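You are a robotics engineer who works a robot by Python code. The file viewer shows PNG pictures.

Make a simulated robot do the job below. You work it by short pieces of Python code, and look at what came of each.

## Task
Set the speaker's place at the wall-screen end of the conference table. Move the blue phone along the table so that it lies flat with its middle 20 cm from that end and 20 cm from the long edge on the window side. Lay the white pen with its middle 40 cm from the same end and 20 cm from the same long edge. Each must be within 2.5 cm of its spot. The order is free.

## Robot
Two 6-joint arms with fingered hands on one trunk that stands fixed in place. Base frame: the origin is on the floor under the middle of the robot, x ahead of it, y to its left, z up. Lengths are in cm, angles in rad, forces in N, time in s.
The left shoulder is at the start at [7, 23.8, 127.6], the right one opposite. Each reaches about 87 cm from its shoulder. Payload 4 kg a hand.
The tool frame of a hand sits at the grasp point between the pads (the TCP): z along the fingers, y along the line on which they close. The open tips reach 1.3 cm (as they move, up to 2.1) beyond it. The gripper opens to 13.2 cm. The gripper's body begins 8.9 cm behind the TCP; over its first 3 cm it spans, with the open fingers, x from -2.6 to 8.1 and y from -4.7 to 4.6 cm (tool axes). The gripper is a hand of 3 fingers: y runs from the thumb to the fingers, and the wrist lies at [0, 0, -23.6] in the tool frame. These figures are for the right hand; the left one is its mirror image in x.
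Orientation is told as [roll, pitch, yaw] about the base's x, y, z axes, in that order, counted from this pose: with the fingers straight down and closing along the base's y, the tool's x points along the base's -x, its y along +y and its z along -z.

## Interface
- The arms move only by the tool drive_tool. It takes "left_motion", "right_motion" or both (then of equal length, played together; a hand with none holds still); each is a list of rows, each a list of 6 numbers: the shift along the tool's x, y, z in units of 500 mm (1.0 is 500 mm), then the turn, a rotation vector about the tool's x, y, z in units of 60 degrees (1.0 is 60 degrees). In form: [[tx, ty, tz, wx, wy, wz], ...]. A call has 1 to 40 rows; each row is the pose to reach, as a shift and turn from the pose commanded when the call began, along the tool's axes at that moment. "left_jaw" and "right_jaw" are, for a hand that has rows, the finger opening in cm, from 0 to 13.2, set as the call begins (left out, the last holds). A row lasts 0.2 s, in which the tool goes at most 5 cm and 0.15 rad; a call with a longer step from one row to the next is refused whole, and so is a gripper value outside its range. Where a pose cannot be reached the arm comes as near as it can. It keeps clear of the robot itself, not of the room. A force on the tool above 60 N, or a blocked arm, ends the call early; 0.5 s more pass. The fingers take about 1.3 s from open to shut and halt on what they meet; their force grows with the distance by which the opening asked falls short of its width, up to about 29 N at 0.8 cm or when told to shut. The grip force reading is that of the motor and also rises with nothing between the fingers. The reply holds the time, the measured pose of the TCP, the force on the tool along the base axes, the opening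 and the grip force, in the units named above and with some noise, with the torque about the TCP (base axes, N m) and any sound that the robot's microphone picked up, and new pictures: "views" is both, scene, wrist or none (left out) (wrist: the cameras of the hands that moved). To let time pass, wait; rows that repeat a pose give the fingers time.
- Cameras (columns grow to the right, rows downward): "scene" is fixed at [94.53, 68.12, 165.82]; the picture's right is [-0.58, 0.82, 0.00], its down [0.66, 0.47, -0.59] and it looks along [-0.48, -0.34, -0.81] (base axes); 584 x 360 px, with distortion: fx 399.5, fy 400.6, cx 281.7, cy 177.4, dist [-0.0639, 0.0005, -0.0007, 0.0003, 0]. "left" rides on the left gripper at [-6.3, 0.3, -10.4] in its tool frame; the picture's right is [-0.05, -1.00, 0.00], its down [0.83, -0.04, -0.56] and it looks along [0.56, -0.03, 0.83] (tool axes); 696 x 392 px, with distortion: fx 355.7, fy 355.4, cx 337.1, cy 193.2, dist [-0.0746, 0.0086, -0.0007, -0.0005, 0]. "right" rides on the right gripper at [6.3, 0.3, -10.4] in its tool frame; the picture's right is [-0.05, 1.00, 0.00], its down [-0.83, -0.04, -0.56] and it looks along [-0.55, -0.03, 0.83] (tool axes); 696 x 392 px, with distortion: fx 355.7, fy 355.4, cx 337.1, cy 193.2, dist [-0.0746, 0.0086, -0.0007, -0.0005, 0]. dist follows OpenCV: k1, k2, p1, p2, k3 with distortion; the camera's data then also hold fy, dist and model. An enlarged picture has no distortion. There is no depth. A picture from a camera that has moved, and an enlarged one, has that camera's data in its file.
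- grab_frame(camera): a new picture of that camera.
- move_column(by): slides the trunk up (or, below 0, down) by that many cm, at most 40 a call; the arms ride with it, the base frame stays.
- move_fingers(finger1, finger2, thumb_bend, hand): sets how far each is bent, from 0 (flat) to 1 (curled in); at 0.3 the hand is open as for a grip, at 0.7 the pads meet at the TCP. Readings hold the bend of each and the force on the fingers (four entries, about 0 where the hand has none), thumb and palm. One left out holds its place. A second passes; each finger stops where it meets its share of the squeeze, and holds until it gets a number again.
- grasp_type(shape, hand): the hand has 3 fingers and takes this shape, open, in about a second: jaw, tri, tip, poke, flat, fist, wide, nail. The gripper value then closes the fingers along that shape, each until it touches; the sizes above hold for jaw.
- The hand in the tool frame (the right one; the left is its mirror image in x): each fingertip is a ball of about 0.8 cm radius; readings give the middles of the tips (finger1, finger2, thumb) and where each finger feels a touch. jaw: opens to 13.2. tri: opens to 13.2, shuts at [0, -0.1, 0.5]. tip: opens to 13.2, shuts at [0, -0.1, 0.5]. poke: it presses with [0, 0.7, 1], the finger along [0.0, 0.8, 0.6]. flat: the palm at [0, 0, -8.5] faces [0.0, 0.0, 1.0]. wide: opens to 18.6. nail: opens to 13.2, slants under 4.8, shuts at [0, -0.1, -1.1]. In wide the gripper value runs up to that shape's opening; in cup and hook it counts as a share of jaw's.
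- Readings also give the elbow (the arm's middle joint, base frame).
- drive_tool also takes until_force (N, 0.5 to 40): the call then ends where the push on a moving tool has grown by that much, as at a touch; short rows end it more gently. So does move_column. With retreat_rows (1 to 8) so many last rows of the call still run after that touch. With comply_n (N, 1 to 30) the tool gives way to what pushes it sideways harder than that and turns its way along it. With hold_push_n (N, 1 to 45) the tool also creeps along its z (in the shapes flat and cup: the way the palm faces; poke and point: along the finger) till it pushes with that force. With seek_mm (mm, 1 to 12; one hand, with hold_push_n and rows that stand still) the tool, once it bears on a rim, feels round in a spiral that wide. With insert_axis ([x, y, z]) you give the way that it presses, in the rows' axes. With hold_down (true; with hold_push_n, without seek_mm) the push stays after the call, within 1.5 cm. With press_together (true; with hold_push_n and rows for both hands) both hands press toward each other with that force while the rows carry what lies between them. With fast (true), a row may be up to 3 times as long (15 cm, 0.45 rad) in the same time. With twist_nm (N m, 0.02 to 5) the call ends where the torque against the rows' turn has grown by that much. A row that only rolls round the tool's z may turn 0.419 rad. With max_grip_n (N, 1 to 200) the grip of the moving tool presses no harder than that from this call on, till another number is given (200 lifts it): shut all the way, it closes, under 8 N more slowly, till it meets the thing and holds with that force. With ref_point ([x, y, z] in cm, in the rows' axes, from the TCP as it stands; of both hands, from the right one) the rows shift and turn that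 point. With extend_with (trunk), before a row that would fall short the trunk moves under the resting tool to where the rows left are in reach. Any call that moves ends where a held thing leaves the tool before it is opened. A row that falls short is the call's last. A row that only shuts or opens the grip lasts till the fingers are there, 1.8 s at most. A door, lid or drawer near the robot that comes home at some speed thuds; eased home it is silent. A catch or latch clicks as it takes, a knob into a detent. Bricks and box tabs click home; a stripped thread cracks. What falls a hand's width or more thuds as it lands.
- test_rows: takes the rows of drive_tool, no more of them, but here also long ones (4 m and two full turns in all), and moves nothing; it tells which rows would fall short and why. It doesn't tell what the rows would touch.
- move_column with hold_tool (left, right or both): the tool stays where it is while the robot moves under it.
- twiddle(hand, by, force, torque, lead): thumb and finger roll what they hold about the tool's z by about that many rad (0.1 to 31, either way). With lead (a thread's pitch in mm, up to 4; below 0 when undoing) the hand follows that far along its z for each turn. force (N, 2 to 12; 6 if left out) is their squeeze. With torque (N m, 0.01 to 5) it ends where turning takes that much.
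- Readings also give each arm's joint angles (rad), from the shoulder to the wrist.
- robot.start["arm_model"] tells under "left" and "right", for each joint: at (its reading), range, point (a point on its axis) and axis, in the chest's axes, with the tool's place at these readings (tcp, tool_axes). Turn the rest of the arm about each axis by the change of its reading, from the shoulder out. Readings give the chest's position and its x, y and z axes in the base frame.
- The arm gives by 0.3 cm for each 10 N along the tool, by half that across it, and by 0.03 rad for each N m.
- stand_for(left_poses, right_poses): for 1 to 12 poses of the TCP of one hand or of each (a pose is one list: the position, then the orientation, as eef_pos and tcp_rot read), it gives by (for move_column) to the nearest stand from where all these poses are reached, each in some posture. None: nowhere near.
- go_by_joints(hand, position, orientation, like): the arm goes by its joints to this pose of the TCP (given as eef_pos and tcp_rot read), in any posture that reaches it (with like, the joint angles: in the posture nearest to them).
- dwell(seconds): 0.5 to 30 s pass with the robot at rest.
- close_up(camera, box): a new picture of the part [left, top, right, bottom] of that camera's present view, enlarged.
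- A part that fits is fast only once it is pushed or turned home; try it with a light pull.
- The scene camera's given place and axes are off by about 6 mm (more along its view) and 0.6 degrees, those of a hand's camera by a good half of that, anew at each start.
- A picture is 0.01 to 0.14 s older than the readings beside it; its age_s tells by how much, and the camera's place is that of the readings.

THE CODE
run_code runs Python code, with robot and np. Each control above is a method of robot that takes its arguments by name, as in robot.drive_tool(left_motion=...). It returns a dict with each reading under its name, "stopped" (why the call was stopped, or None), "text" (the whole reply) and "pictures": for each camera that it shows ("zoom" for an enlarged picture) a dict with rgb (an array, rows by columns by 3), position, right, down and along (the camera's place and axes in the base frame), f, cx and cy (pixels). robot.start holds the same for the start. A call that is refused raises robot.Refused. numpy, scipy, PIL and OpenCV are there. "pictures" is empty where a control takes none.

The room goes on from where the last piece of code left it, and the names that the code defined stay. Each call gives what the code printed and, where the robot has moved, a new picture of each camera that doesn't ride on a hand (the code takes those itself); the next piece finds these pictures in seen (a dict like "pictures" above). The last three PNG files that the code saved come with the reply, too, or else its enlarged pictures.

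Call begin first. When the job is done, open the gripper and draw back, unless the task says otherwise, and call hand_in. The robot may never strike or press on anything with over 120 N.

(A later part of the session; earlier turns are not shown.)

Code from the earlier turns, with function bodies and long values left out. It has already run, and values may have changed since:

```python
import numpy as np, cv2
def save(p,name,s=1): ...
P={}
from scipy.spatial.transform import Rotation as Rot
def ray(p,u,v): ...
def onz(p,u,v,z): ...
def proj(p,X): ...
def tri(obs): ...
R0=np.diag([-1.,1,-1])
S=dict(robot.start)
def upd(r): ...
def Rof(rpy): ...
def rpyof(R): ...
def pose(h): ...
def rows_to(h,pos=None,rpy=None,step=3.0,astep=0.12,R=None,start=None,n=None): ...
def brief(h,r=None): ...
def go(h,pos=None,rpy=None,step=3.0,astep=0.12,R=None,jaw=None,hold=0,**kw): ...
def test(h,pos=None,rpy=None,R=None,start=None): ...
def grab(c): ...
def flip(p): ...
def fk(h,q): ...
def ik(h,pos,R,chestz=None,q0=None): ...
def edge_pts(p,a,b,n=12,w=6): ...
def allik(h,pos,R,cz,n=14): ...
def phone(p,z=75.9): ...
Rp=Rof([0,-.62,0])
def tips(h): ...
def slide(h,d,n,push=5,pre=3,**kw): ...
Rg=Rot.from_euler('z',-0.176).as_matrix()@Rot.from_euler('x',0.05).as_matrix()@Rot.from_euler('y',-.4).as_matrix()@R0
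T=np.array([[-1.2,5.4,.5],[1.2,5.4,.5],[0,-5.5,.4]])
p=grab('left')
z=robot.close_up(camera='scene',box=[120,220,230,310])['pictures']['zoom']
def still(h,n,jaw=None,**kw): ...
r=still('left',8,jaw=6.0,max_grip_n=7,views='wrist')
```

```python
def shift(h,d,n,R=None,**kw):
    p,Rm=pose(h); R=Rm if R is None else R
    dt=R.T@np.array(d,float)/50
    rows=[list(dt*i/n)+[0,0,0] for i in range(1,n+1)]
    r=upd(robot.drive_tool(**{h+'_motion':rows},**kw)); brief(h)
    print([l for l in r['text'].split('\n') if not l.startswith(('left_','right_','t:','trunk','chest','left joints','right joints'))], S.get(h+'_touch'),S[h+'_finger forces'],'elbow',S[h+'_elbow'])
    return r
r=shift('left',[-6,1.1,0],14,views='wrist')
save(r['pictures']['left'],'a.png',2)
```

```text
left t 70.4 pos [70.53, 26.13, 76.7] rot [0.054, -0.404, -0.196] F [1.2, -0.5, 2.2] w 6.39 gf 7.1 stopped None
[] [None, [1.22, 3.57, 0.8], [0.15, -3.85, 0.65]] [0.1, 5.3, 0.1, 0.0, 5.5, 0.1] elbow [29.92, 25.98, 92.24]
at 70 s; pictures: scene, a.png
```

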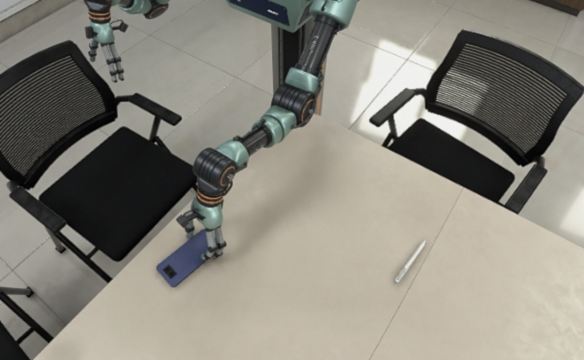

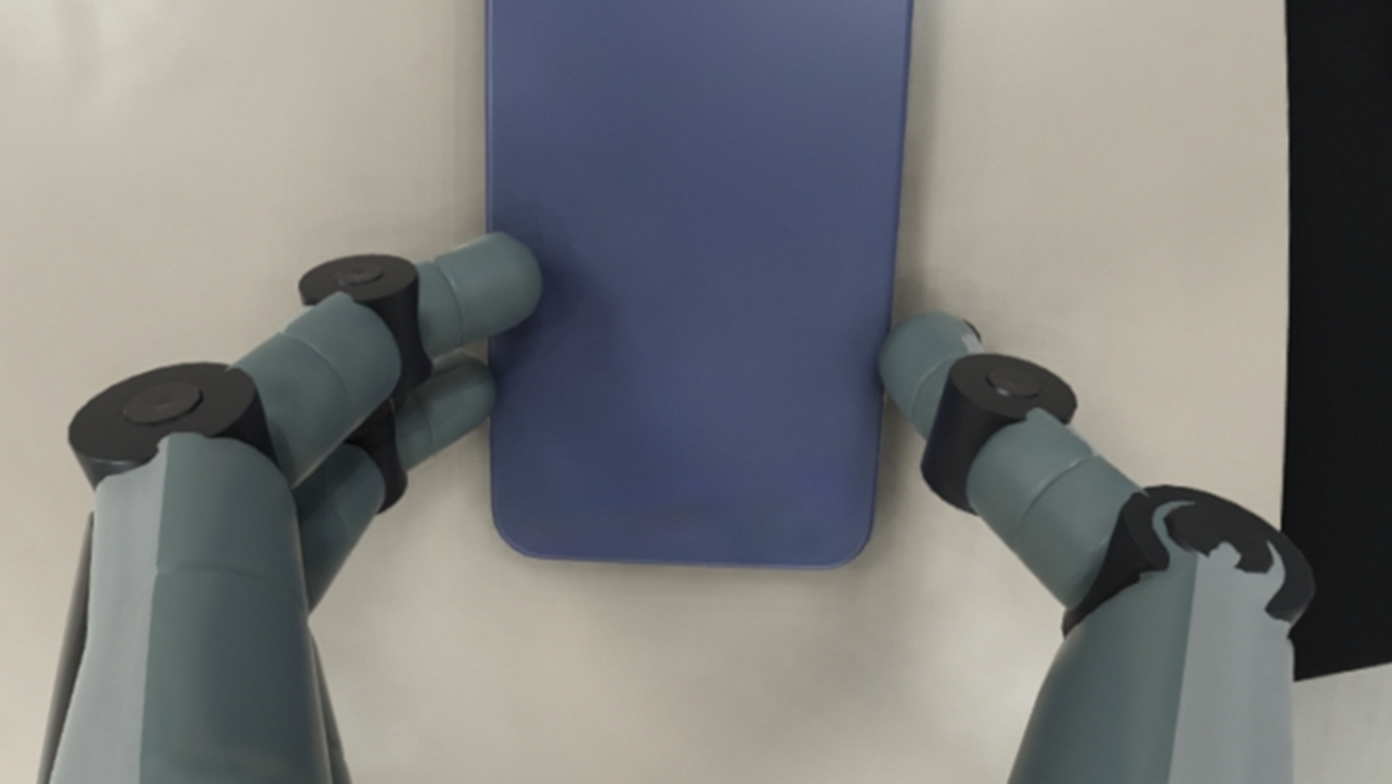

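```python
r=shift('left',[-11,2.2,0.03],22)
r=still('left',6,jaw=10)
r=shift('left',[0,0,10],7)
r=upd(robot.move_column(by=13)); brief('left'); print(S['chest position'])
go('left',[64,27.5,88],[0,-.3,-.1],step=2)
P['l3']=p=grab('left'); print(phone(p),phone(grab('scene'))); save(p,'a.png',2)
for pos in ([62,27.5,76.5],[55,29,76.5],[45,31,76.5],[33.8,33.9,76.5]):
    q,e,el=ik('left',np.array(pos),Rof([0,0,-.1])); print(pos,q.round(2),round(e,2),el.round(1))
```

```text
left t 75.2 pos [59.45, 28.27, 76.91] rot [0.05, -0.403, -0.194] F [0.5, -0.1, 2.8] w 6.28 gf 6.9 stopped None
[] [None, [1.2, 3.43, 0.72], [0.18, -3.86, 0.85]] [0.0, 5.5, 0.0, 0.1, 6.4, 0.0] elbow [20.85, 28.74, 86.34]
left t 77.6 pos [59.71, 28.19, 76.72] rot [0.05, -0.403, -0.193] F [0.3, -1.4, 0.1] w 10.07 gf 0.0 stopped None
[None, [1.2, 3.43, 0.72], [0.18, -3.86, 0.85]] [0.0, 0.0, 0.0, 0.0, 0.0, 0.0]
left t 79.5 pos [59.6, 28.24, 86.67] rot [0.053, -0.4, -0.196] F [0.3, 0.3, -0.3] w 10.07 gf 0.0 stopped None
[] [None, [1.2, 3.43, 0.72], [0.18, -3.86, 0.85]] [0.0, 0.0, 0.0, 0.0, 0.0, 0.0] elbow [25.07, 29.85, 89.13]
left t 81.6 pos [59.58, 28.27, 99.68] rot [0.052, -0.401, -0.196] F [0.3, 0.8, 0.1] w 10.07 gf 0.1 stopped None
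[0.3, -0.03, 127.7]
left t 83.4 pos [64.24, 27.45, 87.77] rot [-0.004, -0.3, -0.101] F [0.2, 0.3, 0.7] w 10.07 gf 0.0 stopped None
["left joints allow a turn about the tool's z of: [4.363, -1.396]"]
[63.014 27.447 15.373  7.26  -0.145] [62.38  27.357 15.279  7.262 -0.155]
[62, 27.5, 76.5] [ 0.74  0.07  0.    0.73  0.05 -1.47  1.42] 0.0 [ 31.   25.8 106.3]
[55, 29, 76.5] [ 0.44  0.12  0.    1.22  0.11 -1.66  1.43] 0.0 [ 23.3  27.4 100.3]
[45, 31, 76.5] [ 0.1   0.23  0.    1.65  0.23 -1.76  1.49] 0.0 [13.4 30.9 97.1]
[33.8, 33.9, 76.5] [-0.27  0.48  0.    1.98  0.46 -1.67  1.66] 0.0 [ 2.4 38.5 99.7]
at 83 s; pictures: scene, a.png
```

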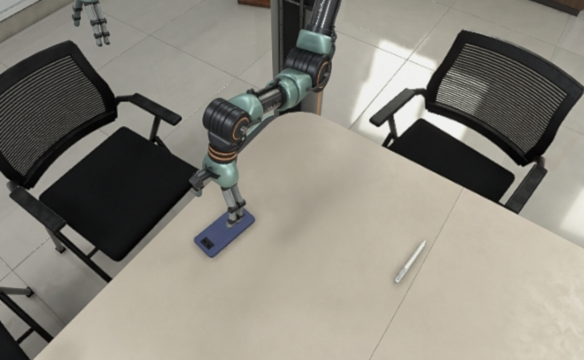

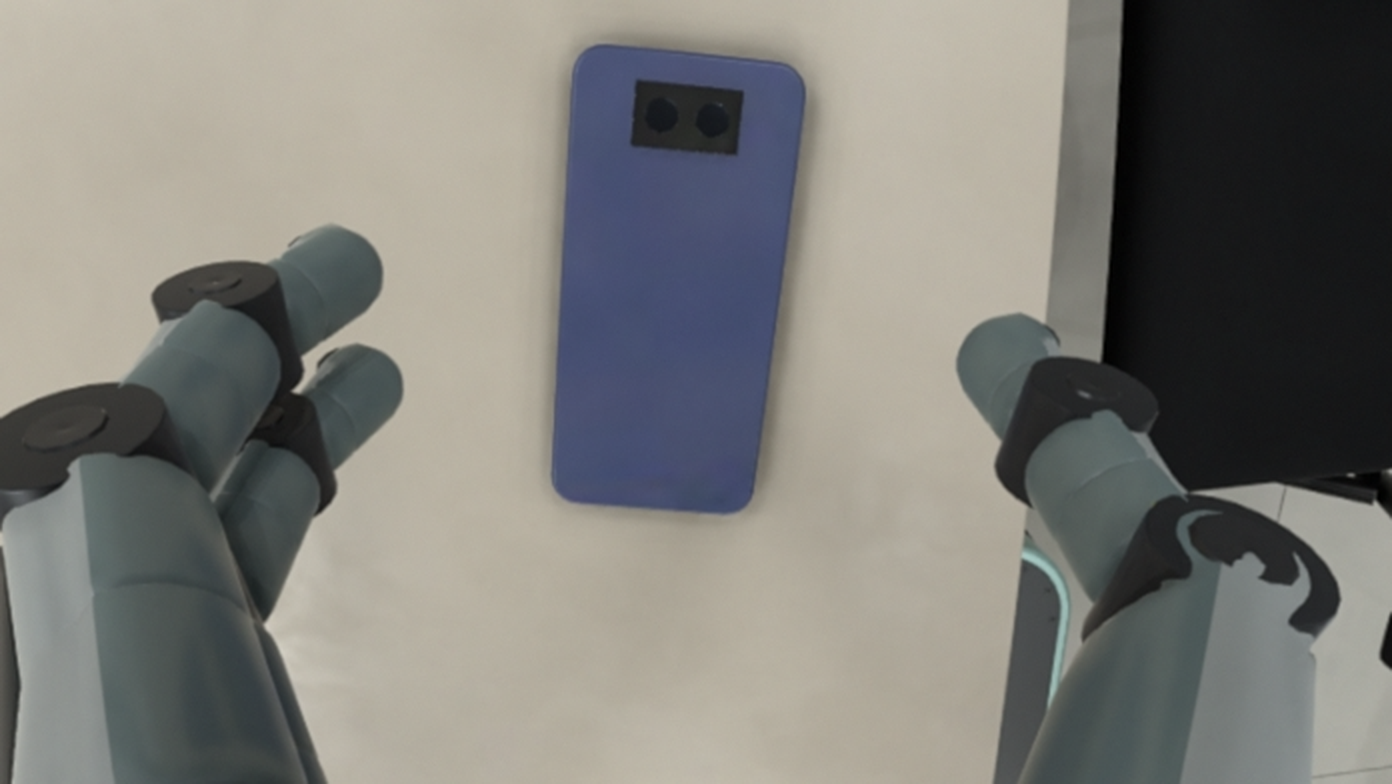

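```python
go('left',[62,27.6,80],[0,0,-.148],step=1.5,jaw=9.5,hold=2)
r=go('left',[62,27.6,75.8],[0,0,-.148],step=0.25,until_force=2.5)
print(tips('left').round(2),S.get('left_touch'),S['left_finger forces'])
r=still('left',8,jaw=6.0,max_grip_n=7,views='wrist')
print(tips('left').round(2))
save(r['pictures']['left'],'a.png',2)
```

```text
left t 85.1 pos [61.57, 27.62, 80.34] rot [0.008, -0.001, -0.148] F [-0.1, -0.7, -0.1] w 9.4 gf 0.0 stopped None
["left joints allow a turn about the tool's z of: [4.363, -1.571]"]
left t 89.4 pos [62.15, 27.67, 76.47] rot [0.002, -0.001, -0.146] F [-0.4, -0.6, 1.0] w 9.41 gf 0.1 stopped stopped in row 19 (left hand): the force on the tool changed by as much as was asked; the commanded pose now lies on the row's line, as far along as the tool got
["left joints allow a turn about the tool's z of: [4.363, -1.571]", "stopped in row 19 (left hand): the force on the tool changed by as much as was asked; the commanded pose now lies on the row's line, as far along as the tool got"]
[[64.18 33.03 75.97]
 [61.76 33.45 76.02]
 [61.34 22.01 76.01]] [None, [1.2, 3.43, 0.72], [0.18, -3.86, 0.85]] [0.2, 0.1, 0.0, 0.0, 0.0, 0.0]
left t 92.1 pos [62.26, 27.6, 76.47] rot [0.004, 0.001, -0.146] F [-0.5, 0.9, 1.0] w 6.94 gf 6.7 stopped None
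[[-1.19, 3.63, 0.84], [1.12, 3.46, 0.68], [0.01, -4.0, 0.5]] [4.5, 4.2, 0.0, 0.0, 6.3, 0.1]
[[64.03 31.33 76.  ]
 [61.66 31.84 75.92]
 [61.56 22.94 76.18]]
at 92 s; pictures: scene, a.png
```

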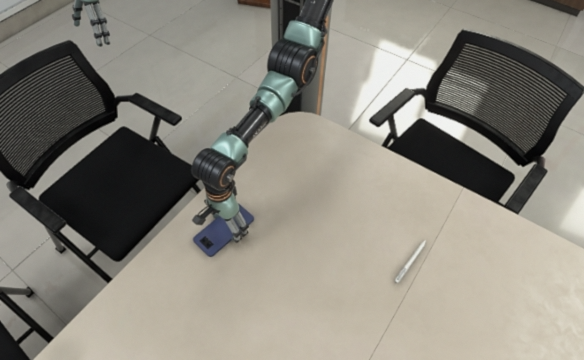

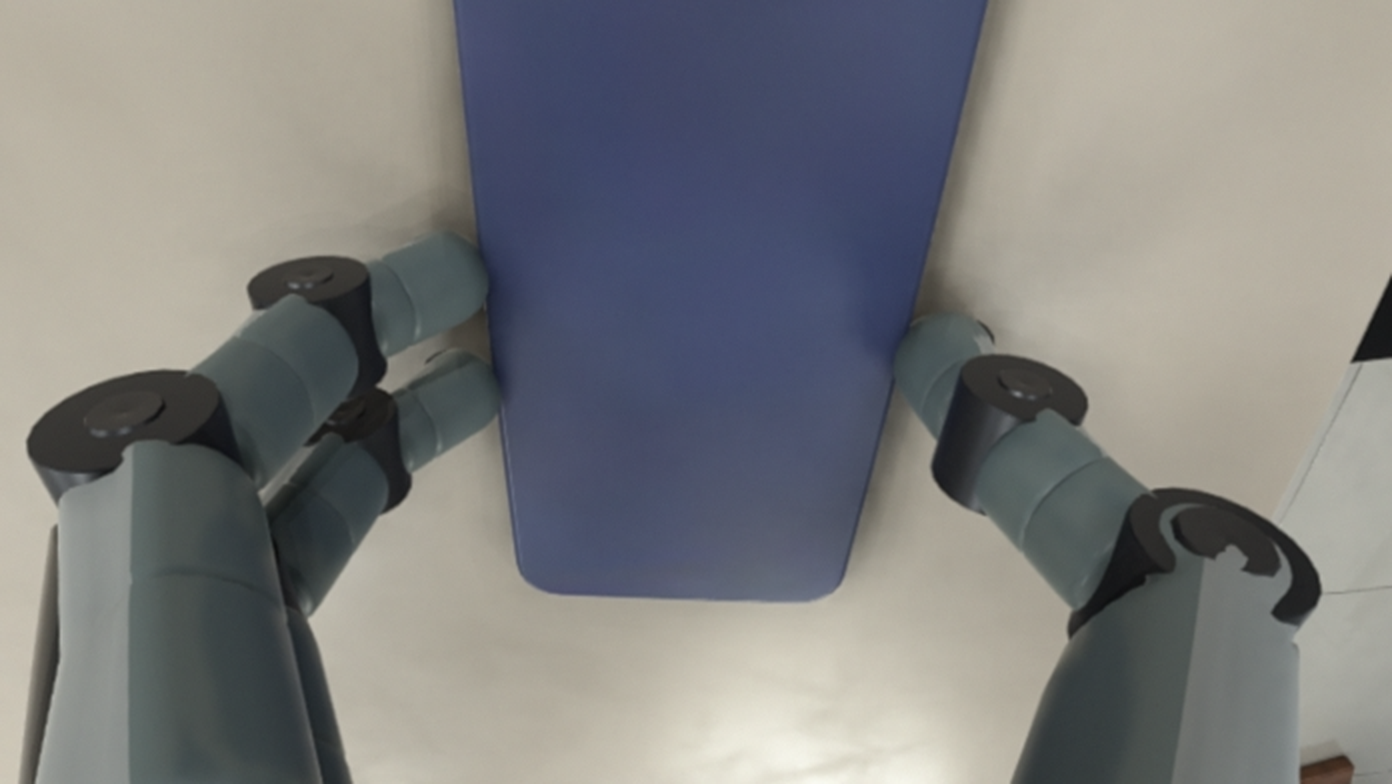

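```python
r=shift('left',[-14,3.1,0.03],24)
p,R=pose('left')
# phone middle is ~0.8 cm ahead of the TCP
d=np.array([33.0-p[0],34.0-p[1],0])
dt=R.T@d/50; w=R.T@np.array([0,0,0.146])/(np.pi/3)
rows=[list(np.r_[dt,w]*i/26) for i in range(1,27)]
print(robot.test_rows(left_motion=rows)['text'])
if S['left_wrist_force'][2]<8 and S['left_gripper_force']>4:
    r=upd(robot.drive_tool(left_motion=rows,views='wrist')); brief('left'); print(S['left_elbow'])
    save(r['pictures']['left'],'a.png',2)
```

```text
left t 97.4 pos [48.18, 30.87, 76.45] rot [0.0, -0.001, -0.146] F [-0.3, 1.1, 0.1] w 6.94 gf 7.1 stopped None
[] [[-1.23, 3.33, 0.58], [1.04, 3.31, 0.48], [-0.07, -4.02, 0.46]] [3.7, 3.6, 0.1, 0.0, 6.7, 0.0] elbow [16.52, 29.95, 97.63]
every row is in reach
left fingertips at the last pose, as now bent (base frame): [[34.2, 37.7, 75.9], [31.8, 37.7, 75.9], [33.0, 29.1, 76.0]]
left t 102.8 pos [32.99, 33.99, 76.42] rot [-0.002, 0.0, -0.001] F [0.8, -0.7, -0.8] w 6.94 gf 7.0 stopped None
[1.68, 39.06, 99.93]
at 103 s; pictures: scene, a.png
```

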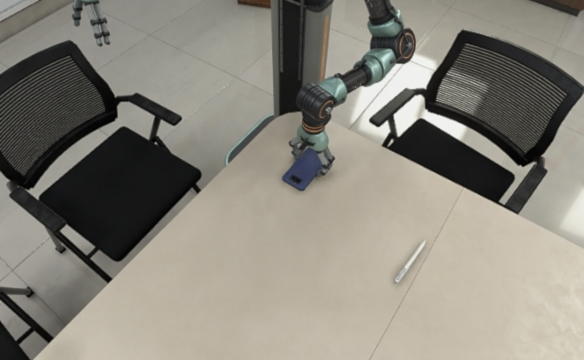

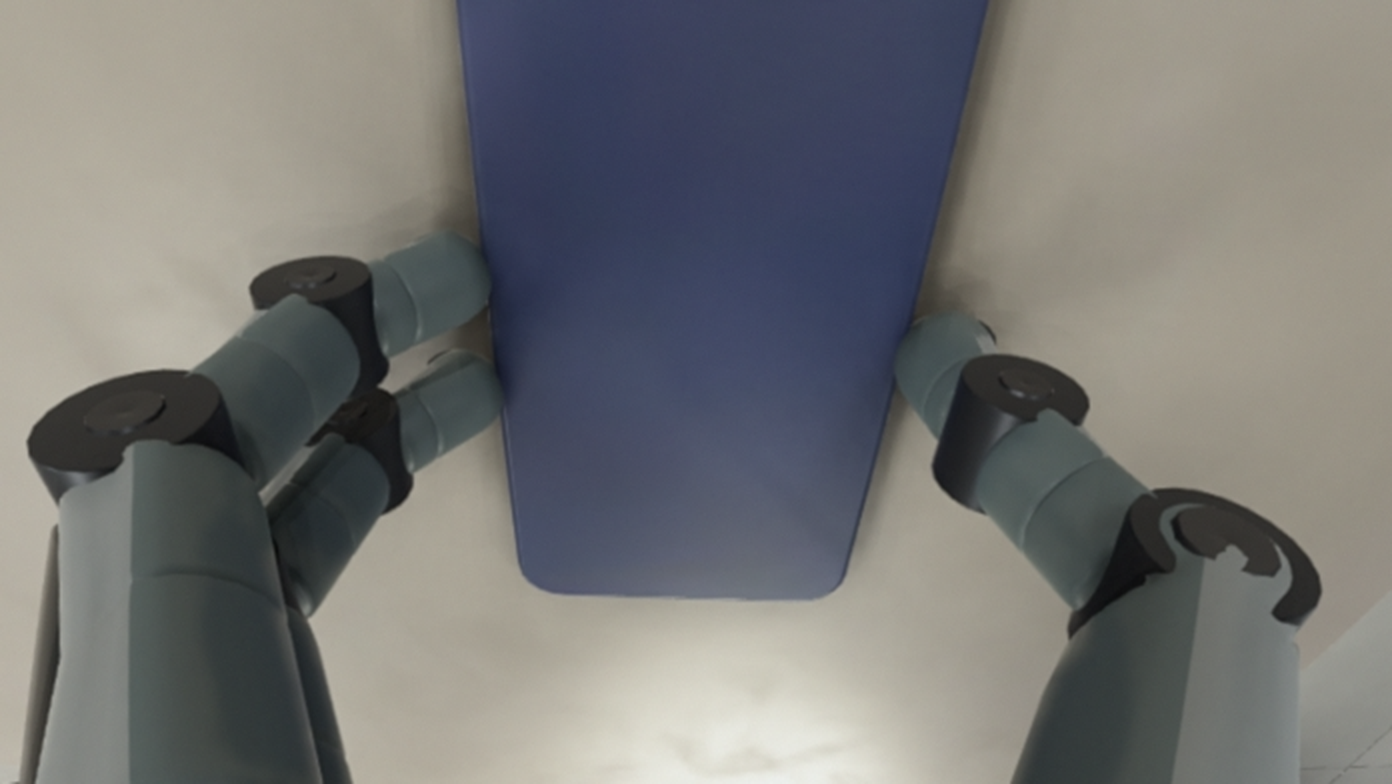

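```python
r=still('left',6,jaw=10.5)
r=shift('left',[0,0,7],6)
go('left',[46,35,97],[0,-.15,0],step=2.5)
P['l4']=p=grab('left'); print(phone(p),phone(grab('scene'))); save(p,'a.png',2)
for cz in (118,121,127.7):
  for pos,rpy in (([42.7,70.3,76.5],[0,0,0]),([42.7,70.3,82],[0,0,0]),([47,68,88],[0,-.2,0]),([38,62,82],[0,0,0]),([33.8,53.9,82],[0,0,0]),([33.8,53.9,76.5],[0,0,0])):
    q,e,el=ik('left',np.array(pos),Rof(rpy),cz); print(cz,pos,q.round(2),round(e,2),el.round(1))
```

```text
left t 105.4 pos [33.01, 33.99, 76.44] rot [0.0, 0.0, -0.001] F [0.5, -1.0, 0.1] w 10.26 gf 0.0 stopped None
[[-1.2, 3.36, 0.5], [1.08, 3.34, 0.49], [-0.05, -4.19, 0.54]] [0.1, 0.1, 0.1, 0.1, 0.0, 0.1]
left t 107.2 pos [32.91, 33.94, 83.58] rot [0.0, 0.0, -0.002] F [-0.2, -0.2, -0.4] w 10.26 gf 0.1 stopped None
[] [[-1.2, 3.36, 0.5], [1.08, 3.34, 0.49], [-0.05, -4.19, 0.54]] [0.1, 0.0, 0.0, 0.0, 0.1, 0.0] elbow [3.13, 43.52, 102.93]
left t 108.9 pos [43.65, 34.85, 94.36] rot [-0.004, -0.119, 0.0] F [0.7, -0.5, -0.3] w 10.26 gf 0.1 stopped None
['left hand out of reach, approached as far as the arm can: row 7 (row 7: joint 5 at its end (1 is at the shoulder); short by 1.1 cm and 0.0 rad)', "left joints allow a turn about the tool's z of: [4.887, -1.047]"]
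[3.3983e+01 3.3292e+01 1.5456e+01 7.2540e+00 1.2000e-02] [3.3335e+01 3.3368e+01 1.5267e+01 7.1290e+00 6.0000e-03]
118 [42.7, 70.3, 76.5] [ 0.5   0.96  0.    0.76  0.8  -1.54  0.93] 0.0 [ 18.7  49.9 103.3]
118 [42.7, 70.3, 82] [ 0.48  1.04  0.    0.89  0.87 -1.65  1.  ] 0.0 [ 17.3  51.3 105. ]
118 [47, 68, 88] [ 0.38  1.16  0.    1.12  1.12 -1.56  1.16] 0.0 [ 14.6  53.1 107.2]
118 [38, 62, 82] [-0.38  1.57  0.    1.46  1.62 -1.2   1.45] 0.6 [  9.9  55.8 117. ]
118 [33.8, 53.9, 82] [-0.41  1.57  0.    1.74  1.51 -1.25  1.75] 4.17 [  9.8  55.8 116.9]
118 [33.8, 53.9, 76.5] [-0.58  1.57  0.    1.73  1.47 -1.04  1.76] 2.05 [  9.6  55.8 116.4]
121 [42.7, 70.3, 76.5] [ 0.55  0.91  0.    0.64  0.74 -1.46  0.88] 0.0 [ 20.   49.  105.8]
121 [42.7, 70.3, 82] [ 0.49  0.99  0.    0.83  0.83 -1.59  0.97] 0.0 [ 17.9  50.6 107. ]
121 [47, 68, 88] [ 0.35  1.12  0.    1.09  1.1  -1.51  1.14] 0.0 [ 14.7  52.6 109. ]
121 [38, 62, 82] [-0.28  1.41  0.    1.45  1.44 -1.27  1.45] 0.0 [  8.5  55.3 115.2]
121 [33.8, 53.9, 82] [-0.51  1.57  0.    1.73  1.49 -1.13  1.75] 3.1 [  9.7  55.8 119.6]
121 [33.8, 53.9, 76.5] [-0.66  1.57  0.    1.73  1.45 -0.93  1.76] 0.59 [  9.5  55.8 119.2]
127.7 [42.7, 70.3, 76.5] [ 0.77  0.81  0.    0.19  0.58 -1.19  0.71] 0.76 [ 24.8  46.8 114. ]
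127.7 [42.7, 70.3, 82] [ 0.58  0.89  0.    0.58  0.72 -1.43  0.85] 0.0 [ 20.7  48.6 112.4]
127.7 [47, 68, 88] [ 0.34  1.01  0.    0.98  1.02 -1.4   1.07] 0.0 [ 15.7  50.9 112.9]
127.7 [38, 62, 82] [-0.09  1.11  0.    1.32  1.14 -1.37  1.34] 0.0 [  8.8  52.4 113.2]
127.7 [33.8, 53.9, 82] [-0.64  1.51  0.    1.72  1.4  -0.95  1.76] 0.0 [  8.3  55.7 124.4]
127.7 [33.8, 53.9, 76.5] [-0.35  1.06  0.    1.59  1.06 -1.23  1.59] 0.0 [  4.6  51.7 112.1]
at 109 s; pictures: scene, a.png
```

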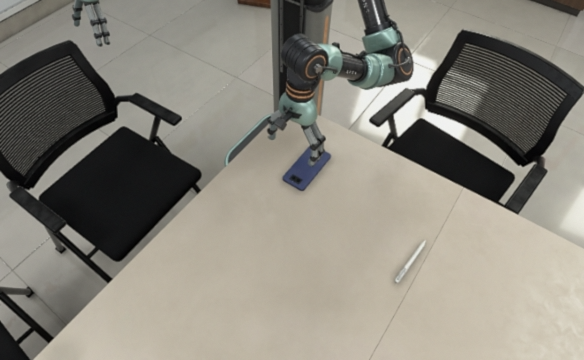

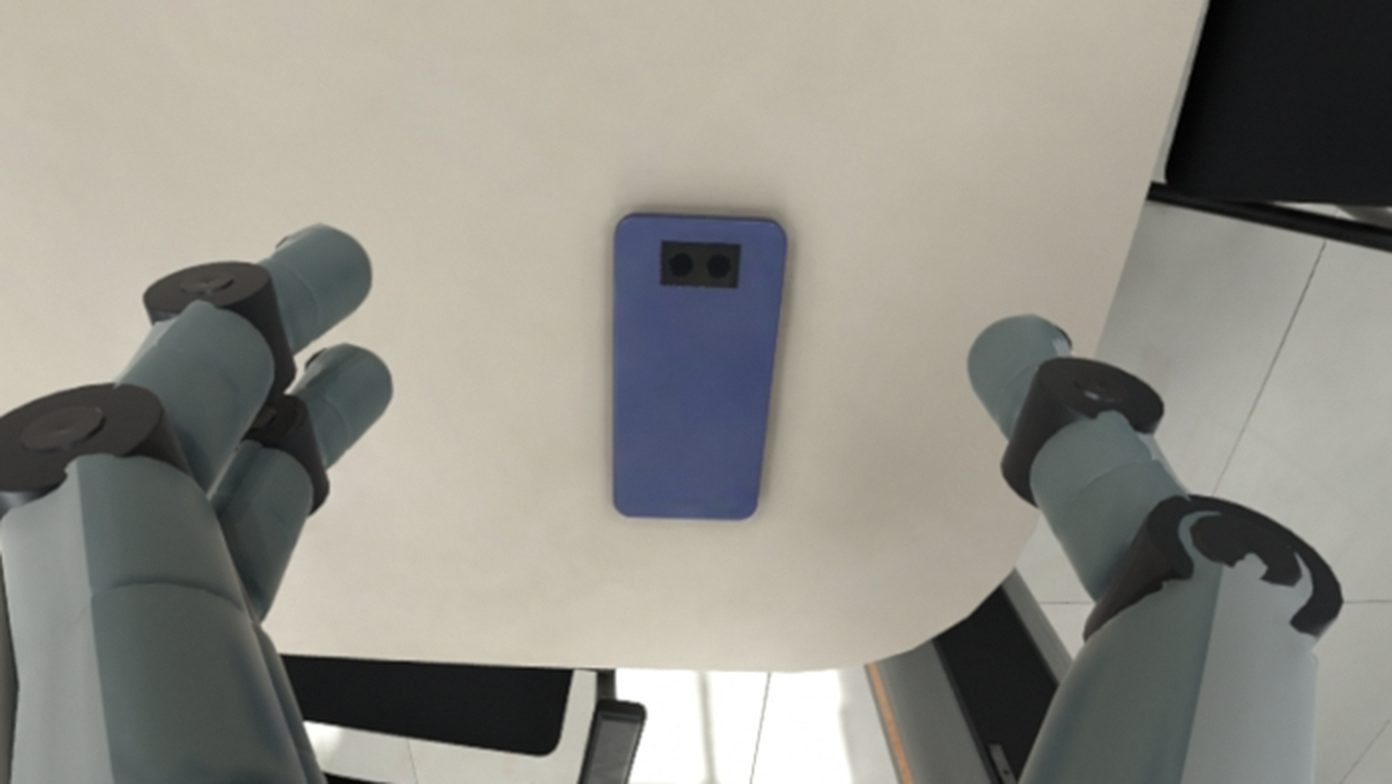

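```python
np.set_printoptions(suppress=True)
p=P['l4']
print(np.array([onz(p,*uv,75) for uv in edge_pts(p,(150,327),(400,335),5)]).round(2)[:,:2].tolist())
print(np.array([onz(p,*uv,75) for uv in edge_pts(p,(603,5),(551,168),5)]).round(2)[:,:2].tolist())
go('left',[48,50,88],[0,-.15,0],step=2.5)
r=upd(robot.grasp_type(shape='nail',hand='left'))
go('left',[47,68.5,88],[0,-.2,0],step=2.5)
r=upd(robot.move_column(by=-4)); brief('left')
go('left',[47,68.5,88],[0,-.2,0],step=2)
P['l5']=p=grab('left'); save(p,'a.png',2)
z=robot.close_up(camera='scene',box=[360,225,460,295])['pictures']['zoom']; P['z2']=z; save(z,'b.png',2)
```

```text
[[13.92, 55.86], [13.98, 48.17], [13.92, 40.6], [14.08, 33.03], [14.14, 25.37]]
[[51.1, 13.69], [47.93, 13.59], [44.49, 13.31], [40.95, 13.91], [36.94, 13.93]]
left t 111.3 pos [48.25, 50.02, 87.81] rot [-0.002, -0.153, 0.004] F [0.2, -0.6, 0.0] w 10.26 gf 0.0 stopped None
["left joints allow a turn about the tool's z of: [4.538, -1.396]"]
left t 114.5 pos [46.85, 68.46, 88.08] rot [0.0, -0.202, 0.0] F [0.1, 0.4, -0.3] w 13.14 gf 0.0 stopped None
["left joints allow a turn about the tool's z of: [4.014, -1.92]"]
left t 115.6 pos [46.78, 68.5, 84.21] rot [0.0, -0.202, 0.0] F [0.3, 0.4, -0.6] w 13.14 gf 0.0 stopped None
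left t 116.8 pos [46.84, 68.55, 88.0] rot [0.0, -0.2, 0.0] F [0.8, -0.9, 0.0] w 13.14 gf 0.1 stopped None
["left joints allow a turn about the tool's z of: [4.014, -1.745]"]
at 117 s; pictures: scene, a.png, b.png
```

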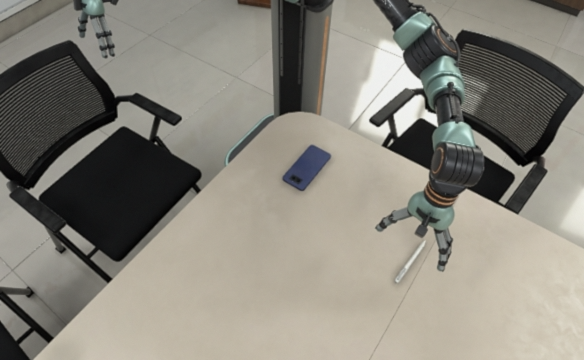

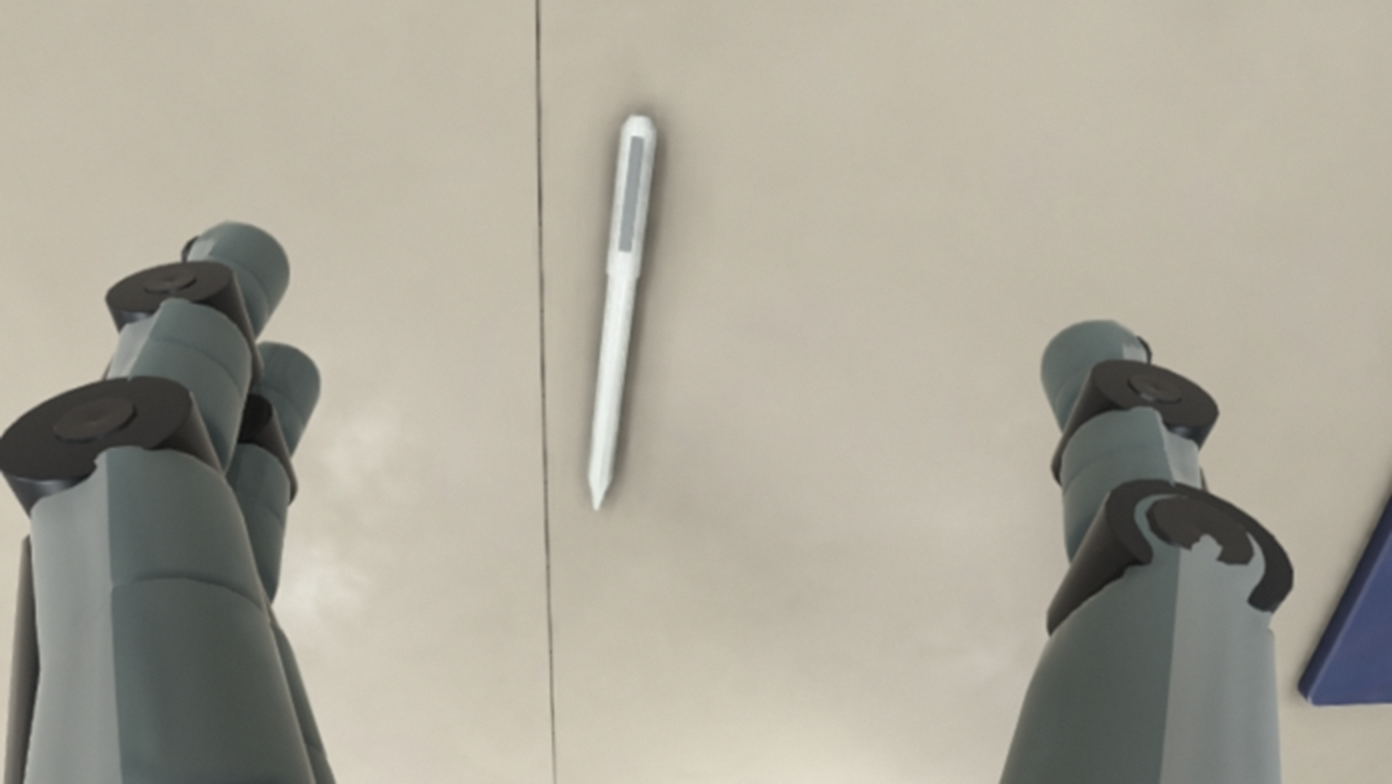

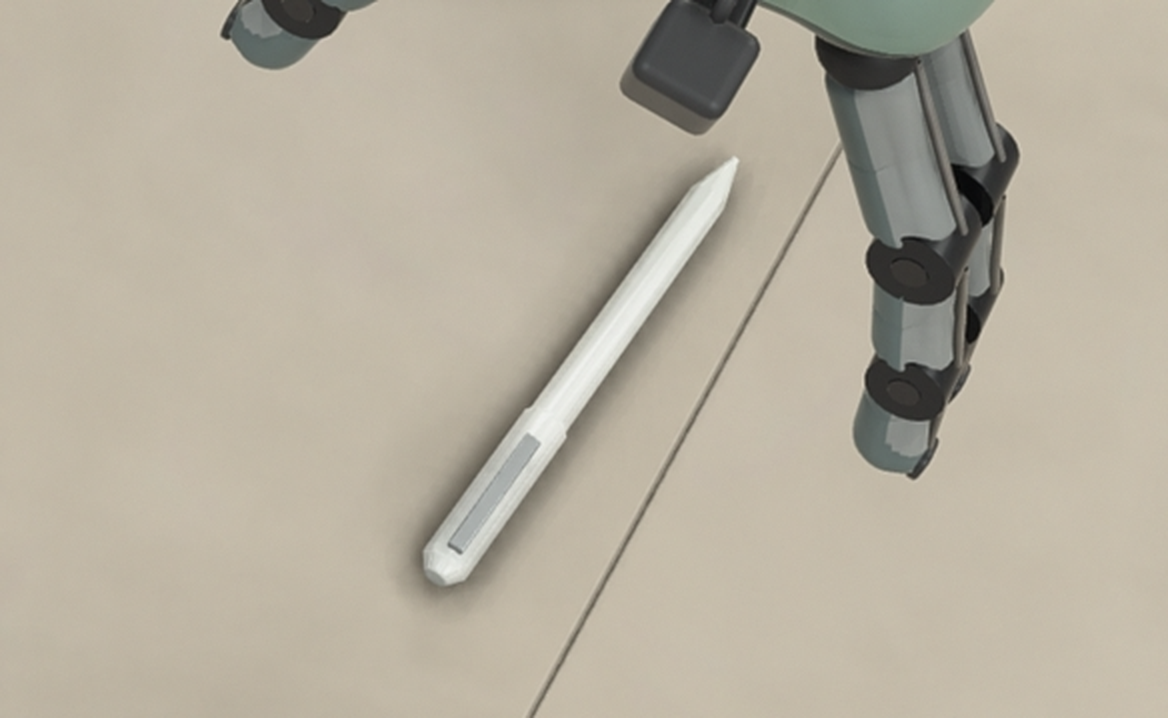

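```python
a=onz(P['l5'],298,255,75.55);b=onz(P['l5'],319.5,57.5,75.55)
print(a,b,np.linalg.norm(a-b),onz(P['z2'],368,79,75.55),onz(P['z2'],219,289,75.55))
print('width',np.linalg.norm(onz(P['l5'],302,160,75.55)-onz(P['l5'],316,161,75.55)))
pm=(a+b)/2; pyaw=np.arctan2(b[1]-a[1],b[0]-a[0]); print(pm,pyaw)
r=go('left',[pm[0],pm[1],79.5],[0,0,pyaw],step=1.5,jaw=2.4,hold=8,views='wrist',max_grip_n=200)
print(S['left_fingertips'],tips('left').round(2),S['left_joint angles'])
save(r['pictures']['left'],'a.png',2)
```

```text
[35.85641496 71.06753139 75.55      ] [50.30785022 69.86756548 75.55      ] 14.50116889974329 [35.38387643 70.90727924 75.55      ] [49.76516945 69.61604699 75.55      ]
width 0.9705595957329524
[43.08213259 70.46754843 75.55      ] -0.08284432908960261
left t 119.9 pos [43.18, 70.56, 79.44] rot [0.0, -0.001, -0.082] F [-0.4, 0.0, -0.1] w 2.2 gf 0.0 stopped None
["left joints allow a turn about the tool's z of: [3.665, -2.094]"]
[[-1.24, 2.0, -1.05], [1.17, 1.95, -1.03], [0.01, -2.15, -1.15]] [[44.58 72.45 80.49]
 [42.17 72.6  80.47]
 [42.99 68.42 80.59]] [0.572, 0.902, 0.0, 0.623, 0.728, -1.459, 0.792]
at 120 s; pictures: scene, a.png
```

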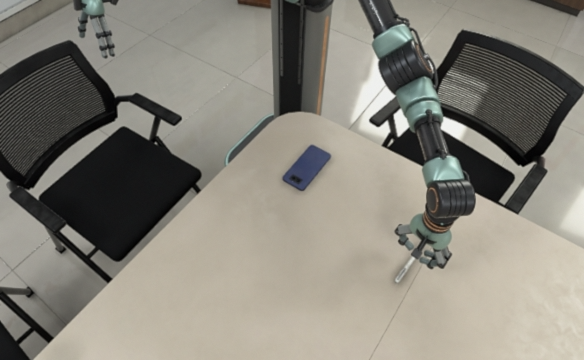

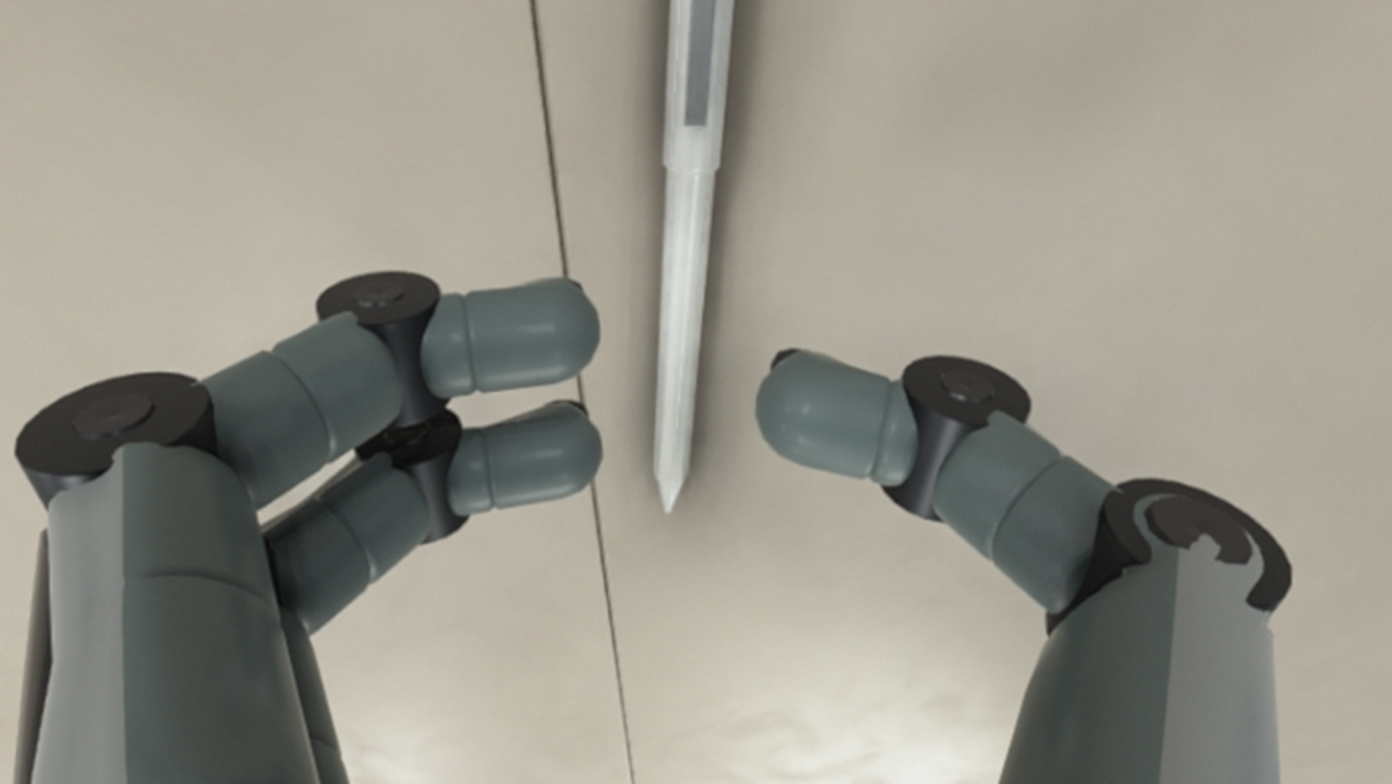

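```python
r=upd(robot.move_column(by=-4,hold_tool='left')); brief('left'); brief('right'); print(S['chest position'])
go('left',[pm[0],pm[1]+.05,76.5],[0,0,pyaw],step=0.7)
r=go('left',[pm[0],pm[1]+.05,74.2],[0,0,pyaw],step=0.2,until_force=3,views='wrist')
print(tips('left').round(2),S['left_finger forces'],S['left_joint angles'])
save(r['pictures']['left'],'a.png',2)
```

```text
left t 121.2 pos [43.23, 70.36, 79.47] rot [0.0, -0.002, -0.082] F [0.3, 0.5, -0.3] w 2.2 gf 0.1 stopped None
right t 121.2 pos [46.16, -34.54, 92.62] rot [0.011, -0.29, -0.115] F [-0.5, -0.7, -0.3] w 13.22 gf 0.0 stopped None
[0.2, 0.02, 119.78]
left t 122.5 pos [43.06, 70.58, 76.46] rot [0.0, -0.001, -0.082] F [0.2, 0.5, -0.5] w 2.2 gf 0.1 stopped None
["left joints allow a turn about the tool's z of: [3.665, -2.094]"]
left t 125.5 pos [43.06, 70.67, 74.75] rot [0.0, -0.001, -0.082] F [-0.1, 0.1, 1.0] w 2.32 gf 0.1 stopped stopped in row 12 (left hand): the force on the tool changed by as much as was asked; the commanded pose now lies on the row's line, as far along as the tool got
["left joints allow a turn about the tool's z of: [3.665, -2.094]", "stopped in row 12 (left hand): the force on the tool changed by as much as was asked; the commanded pose now lies on the row's line, as far along as the tool got"]
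[[44.46 72.56 75.8 ]
 [42.02 72.66 75.84]
 [42.87 68.53 75.9 ]] [0.0, 0.4, 0.1, 0.0, 0.7, 0.0] [0.59, 0.892, 0.0, 0.585, 0.712, -1.438, 0.775]
at 125 s; pictures: scene, a.png
```

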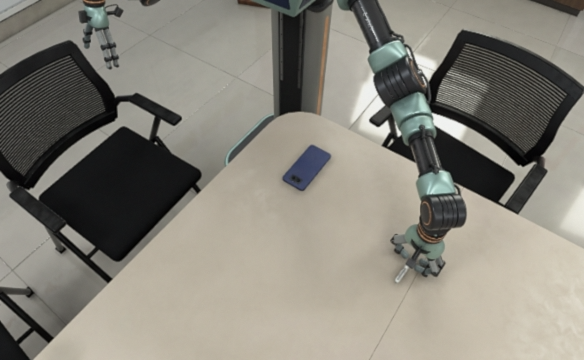

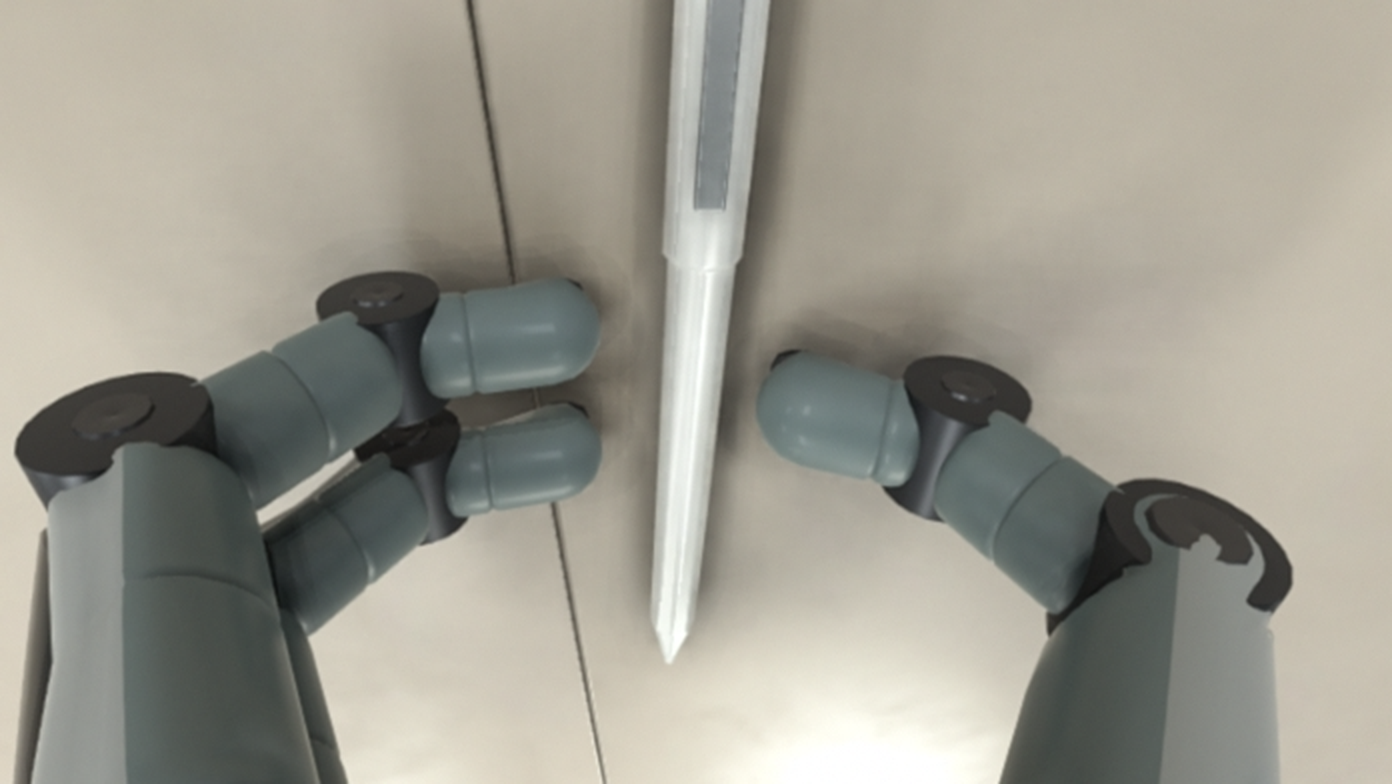

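```python
r=still('left',10,jaw=0,max_grip_n=5,hold_push_n=3,views='wrist')
save(r['pictures']['left'],'a.png',2)
r=shift('left',[0,0,2.4],4,views='wrist')
save(r['pictures']['left'],'b.png',2)
```

```text
left t 128.0 pos [43.04, 70.5, 74.66] rot [0.002, -0.001, -0.082] F [-0.3, -0.1, 4.1] w 0.8 gf 4.8 stopped None
[[-1.18, 0.59, -0.91], [1.23, 0.6, -0.88], [-0.01, -0.75, -0.99]] [2.9, 2.8, 0.1, 0.0, 4.9, 0.1]
left t 129.3 pos [43.03, 70.45, 76.97] rot [0.0, -0.001, -0.082] F [-0.1, -0.7, -0.3] w 0.8 gf 5.2 stopped None
[] [[-1.05, 0.43, -1.07], [1.14, 0.46, -1.08], [-0.04, -0.72, -1.08]] [1.9, 1.7, 0.0, 0.1, 3.4, 0.0] elbow [18.83, 49.53, 104.77]
at 129 s; pictures: scene, a.png, b.png
```

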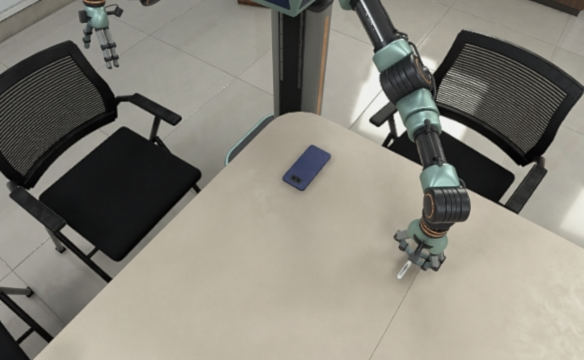

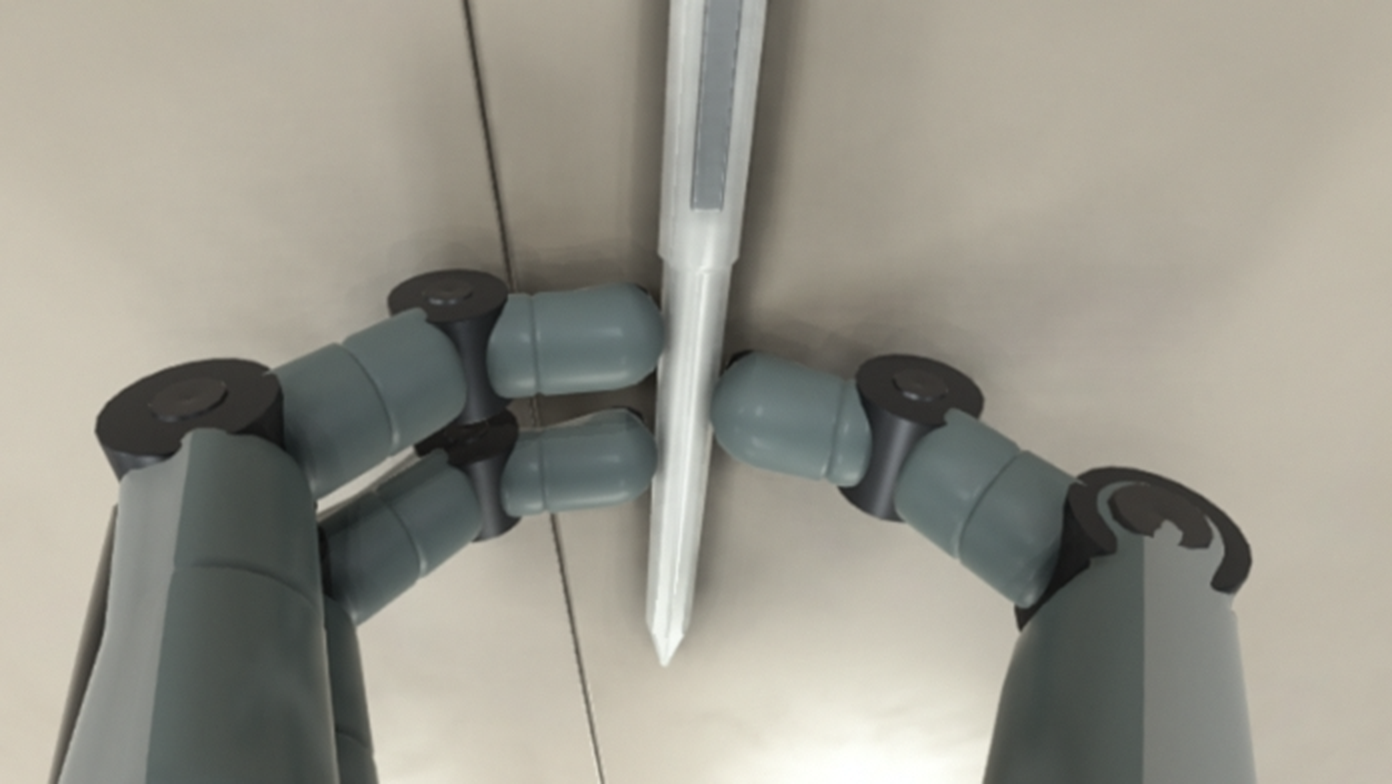

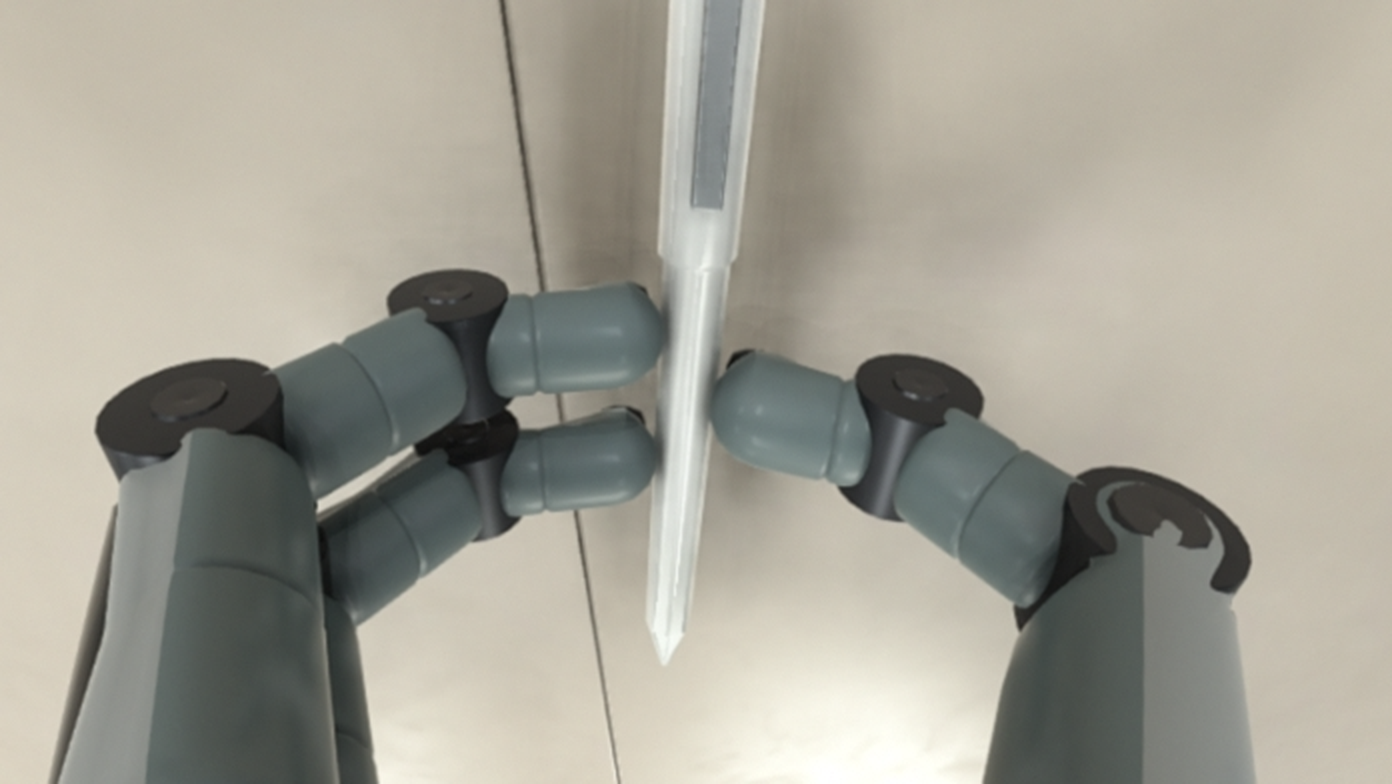

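```python
go('left',[39.5,63,77],[0,0,-.04],step=0.8)
r=upd(robot.move_column(by=10,hold_tool='left')); brief('left'); print(S['chest position'])
test('left',[33.9,54.0,77],[0,0,0])
r=go('left',[33.9,54.0,77],[0,0,0],step=0.8,views='wrist')
print(S['left_joint angles'],S['left_finger forces'])
save(r['pictures']['left'],'a.png',2)
```

```text
left t 131.9 pos [39.45, 63.08, 76.93] rot [-0.005, 0.003, -0.045] F [-0.3, -1.3, -0.1] w 0.8 gf 4.7 stopped None
["left joints allow a turn about the tool's z of: [4.189, -1.745]"]
left t 133.9 pos [39.51, 62.99, 76.85] rot [0.003, 0.001, -0.04] F [0.7, -0.4, 0.1] w 0.8 gf 4.7 stopped None
[0.36, 0.09, 129.73]
every row is in reach
left fingertips at the last pose, as now bent (base frame): [[35.1, 55.1, 78.2], [32.7, 55.2, 78.2], [33.9, 52.7, 78.3]]
left t 137.3 pos [33.85, 54.09, 77.12] rot [-0.004, 0.005, -0.004] F [-0.5, -0.2, -1.1] w 0.78 gf 4.6 stopped None
["left joints allow a turn about the tool's z of: [4.538, -1.396]"]
[-0.312, 1.004, 0.0, 1.543, 1.014, -1.25, 1.539] [1.7, 1.5, 0.0, 0.0, 3.4, 0.0]
at 137 s; pictures: scene, a.png
```

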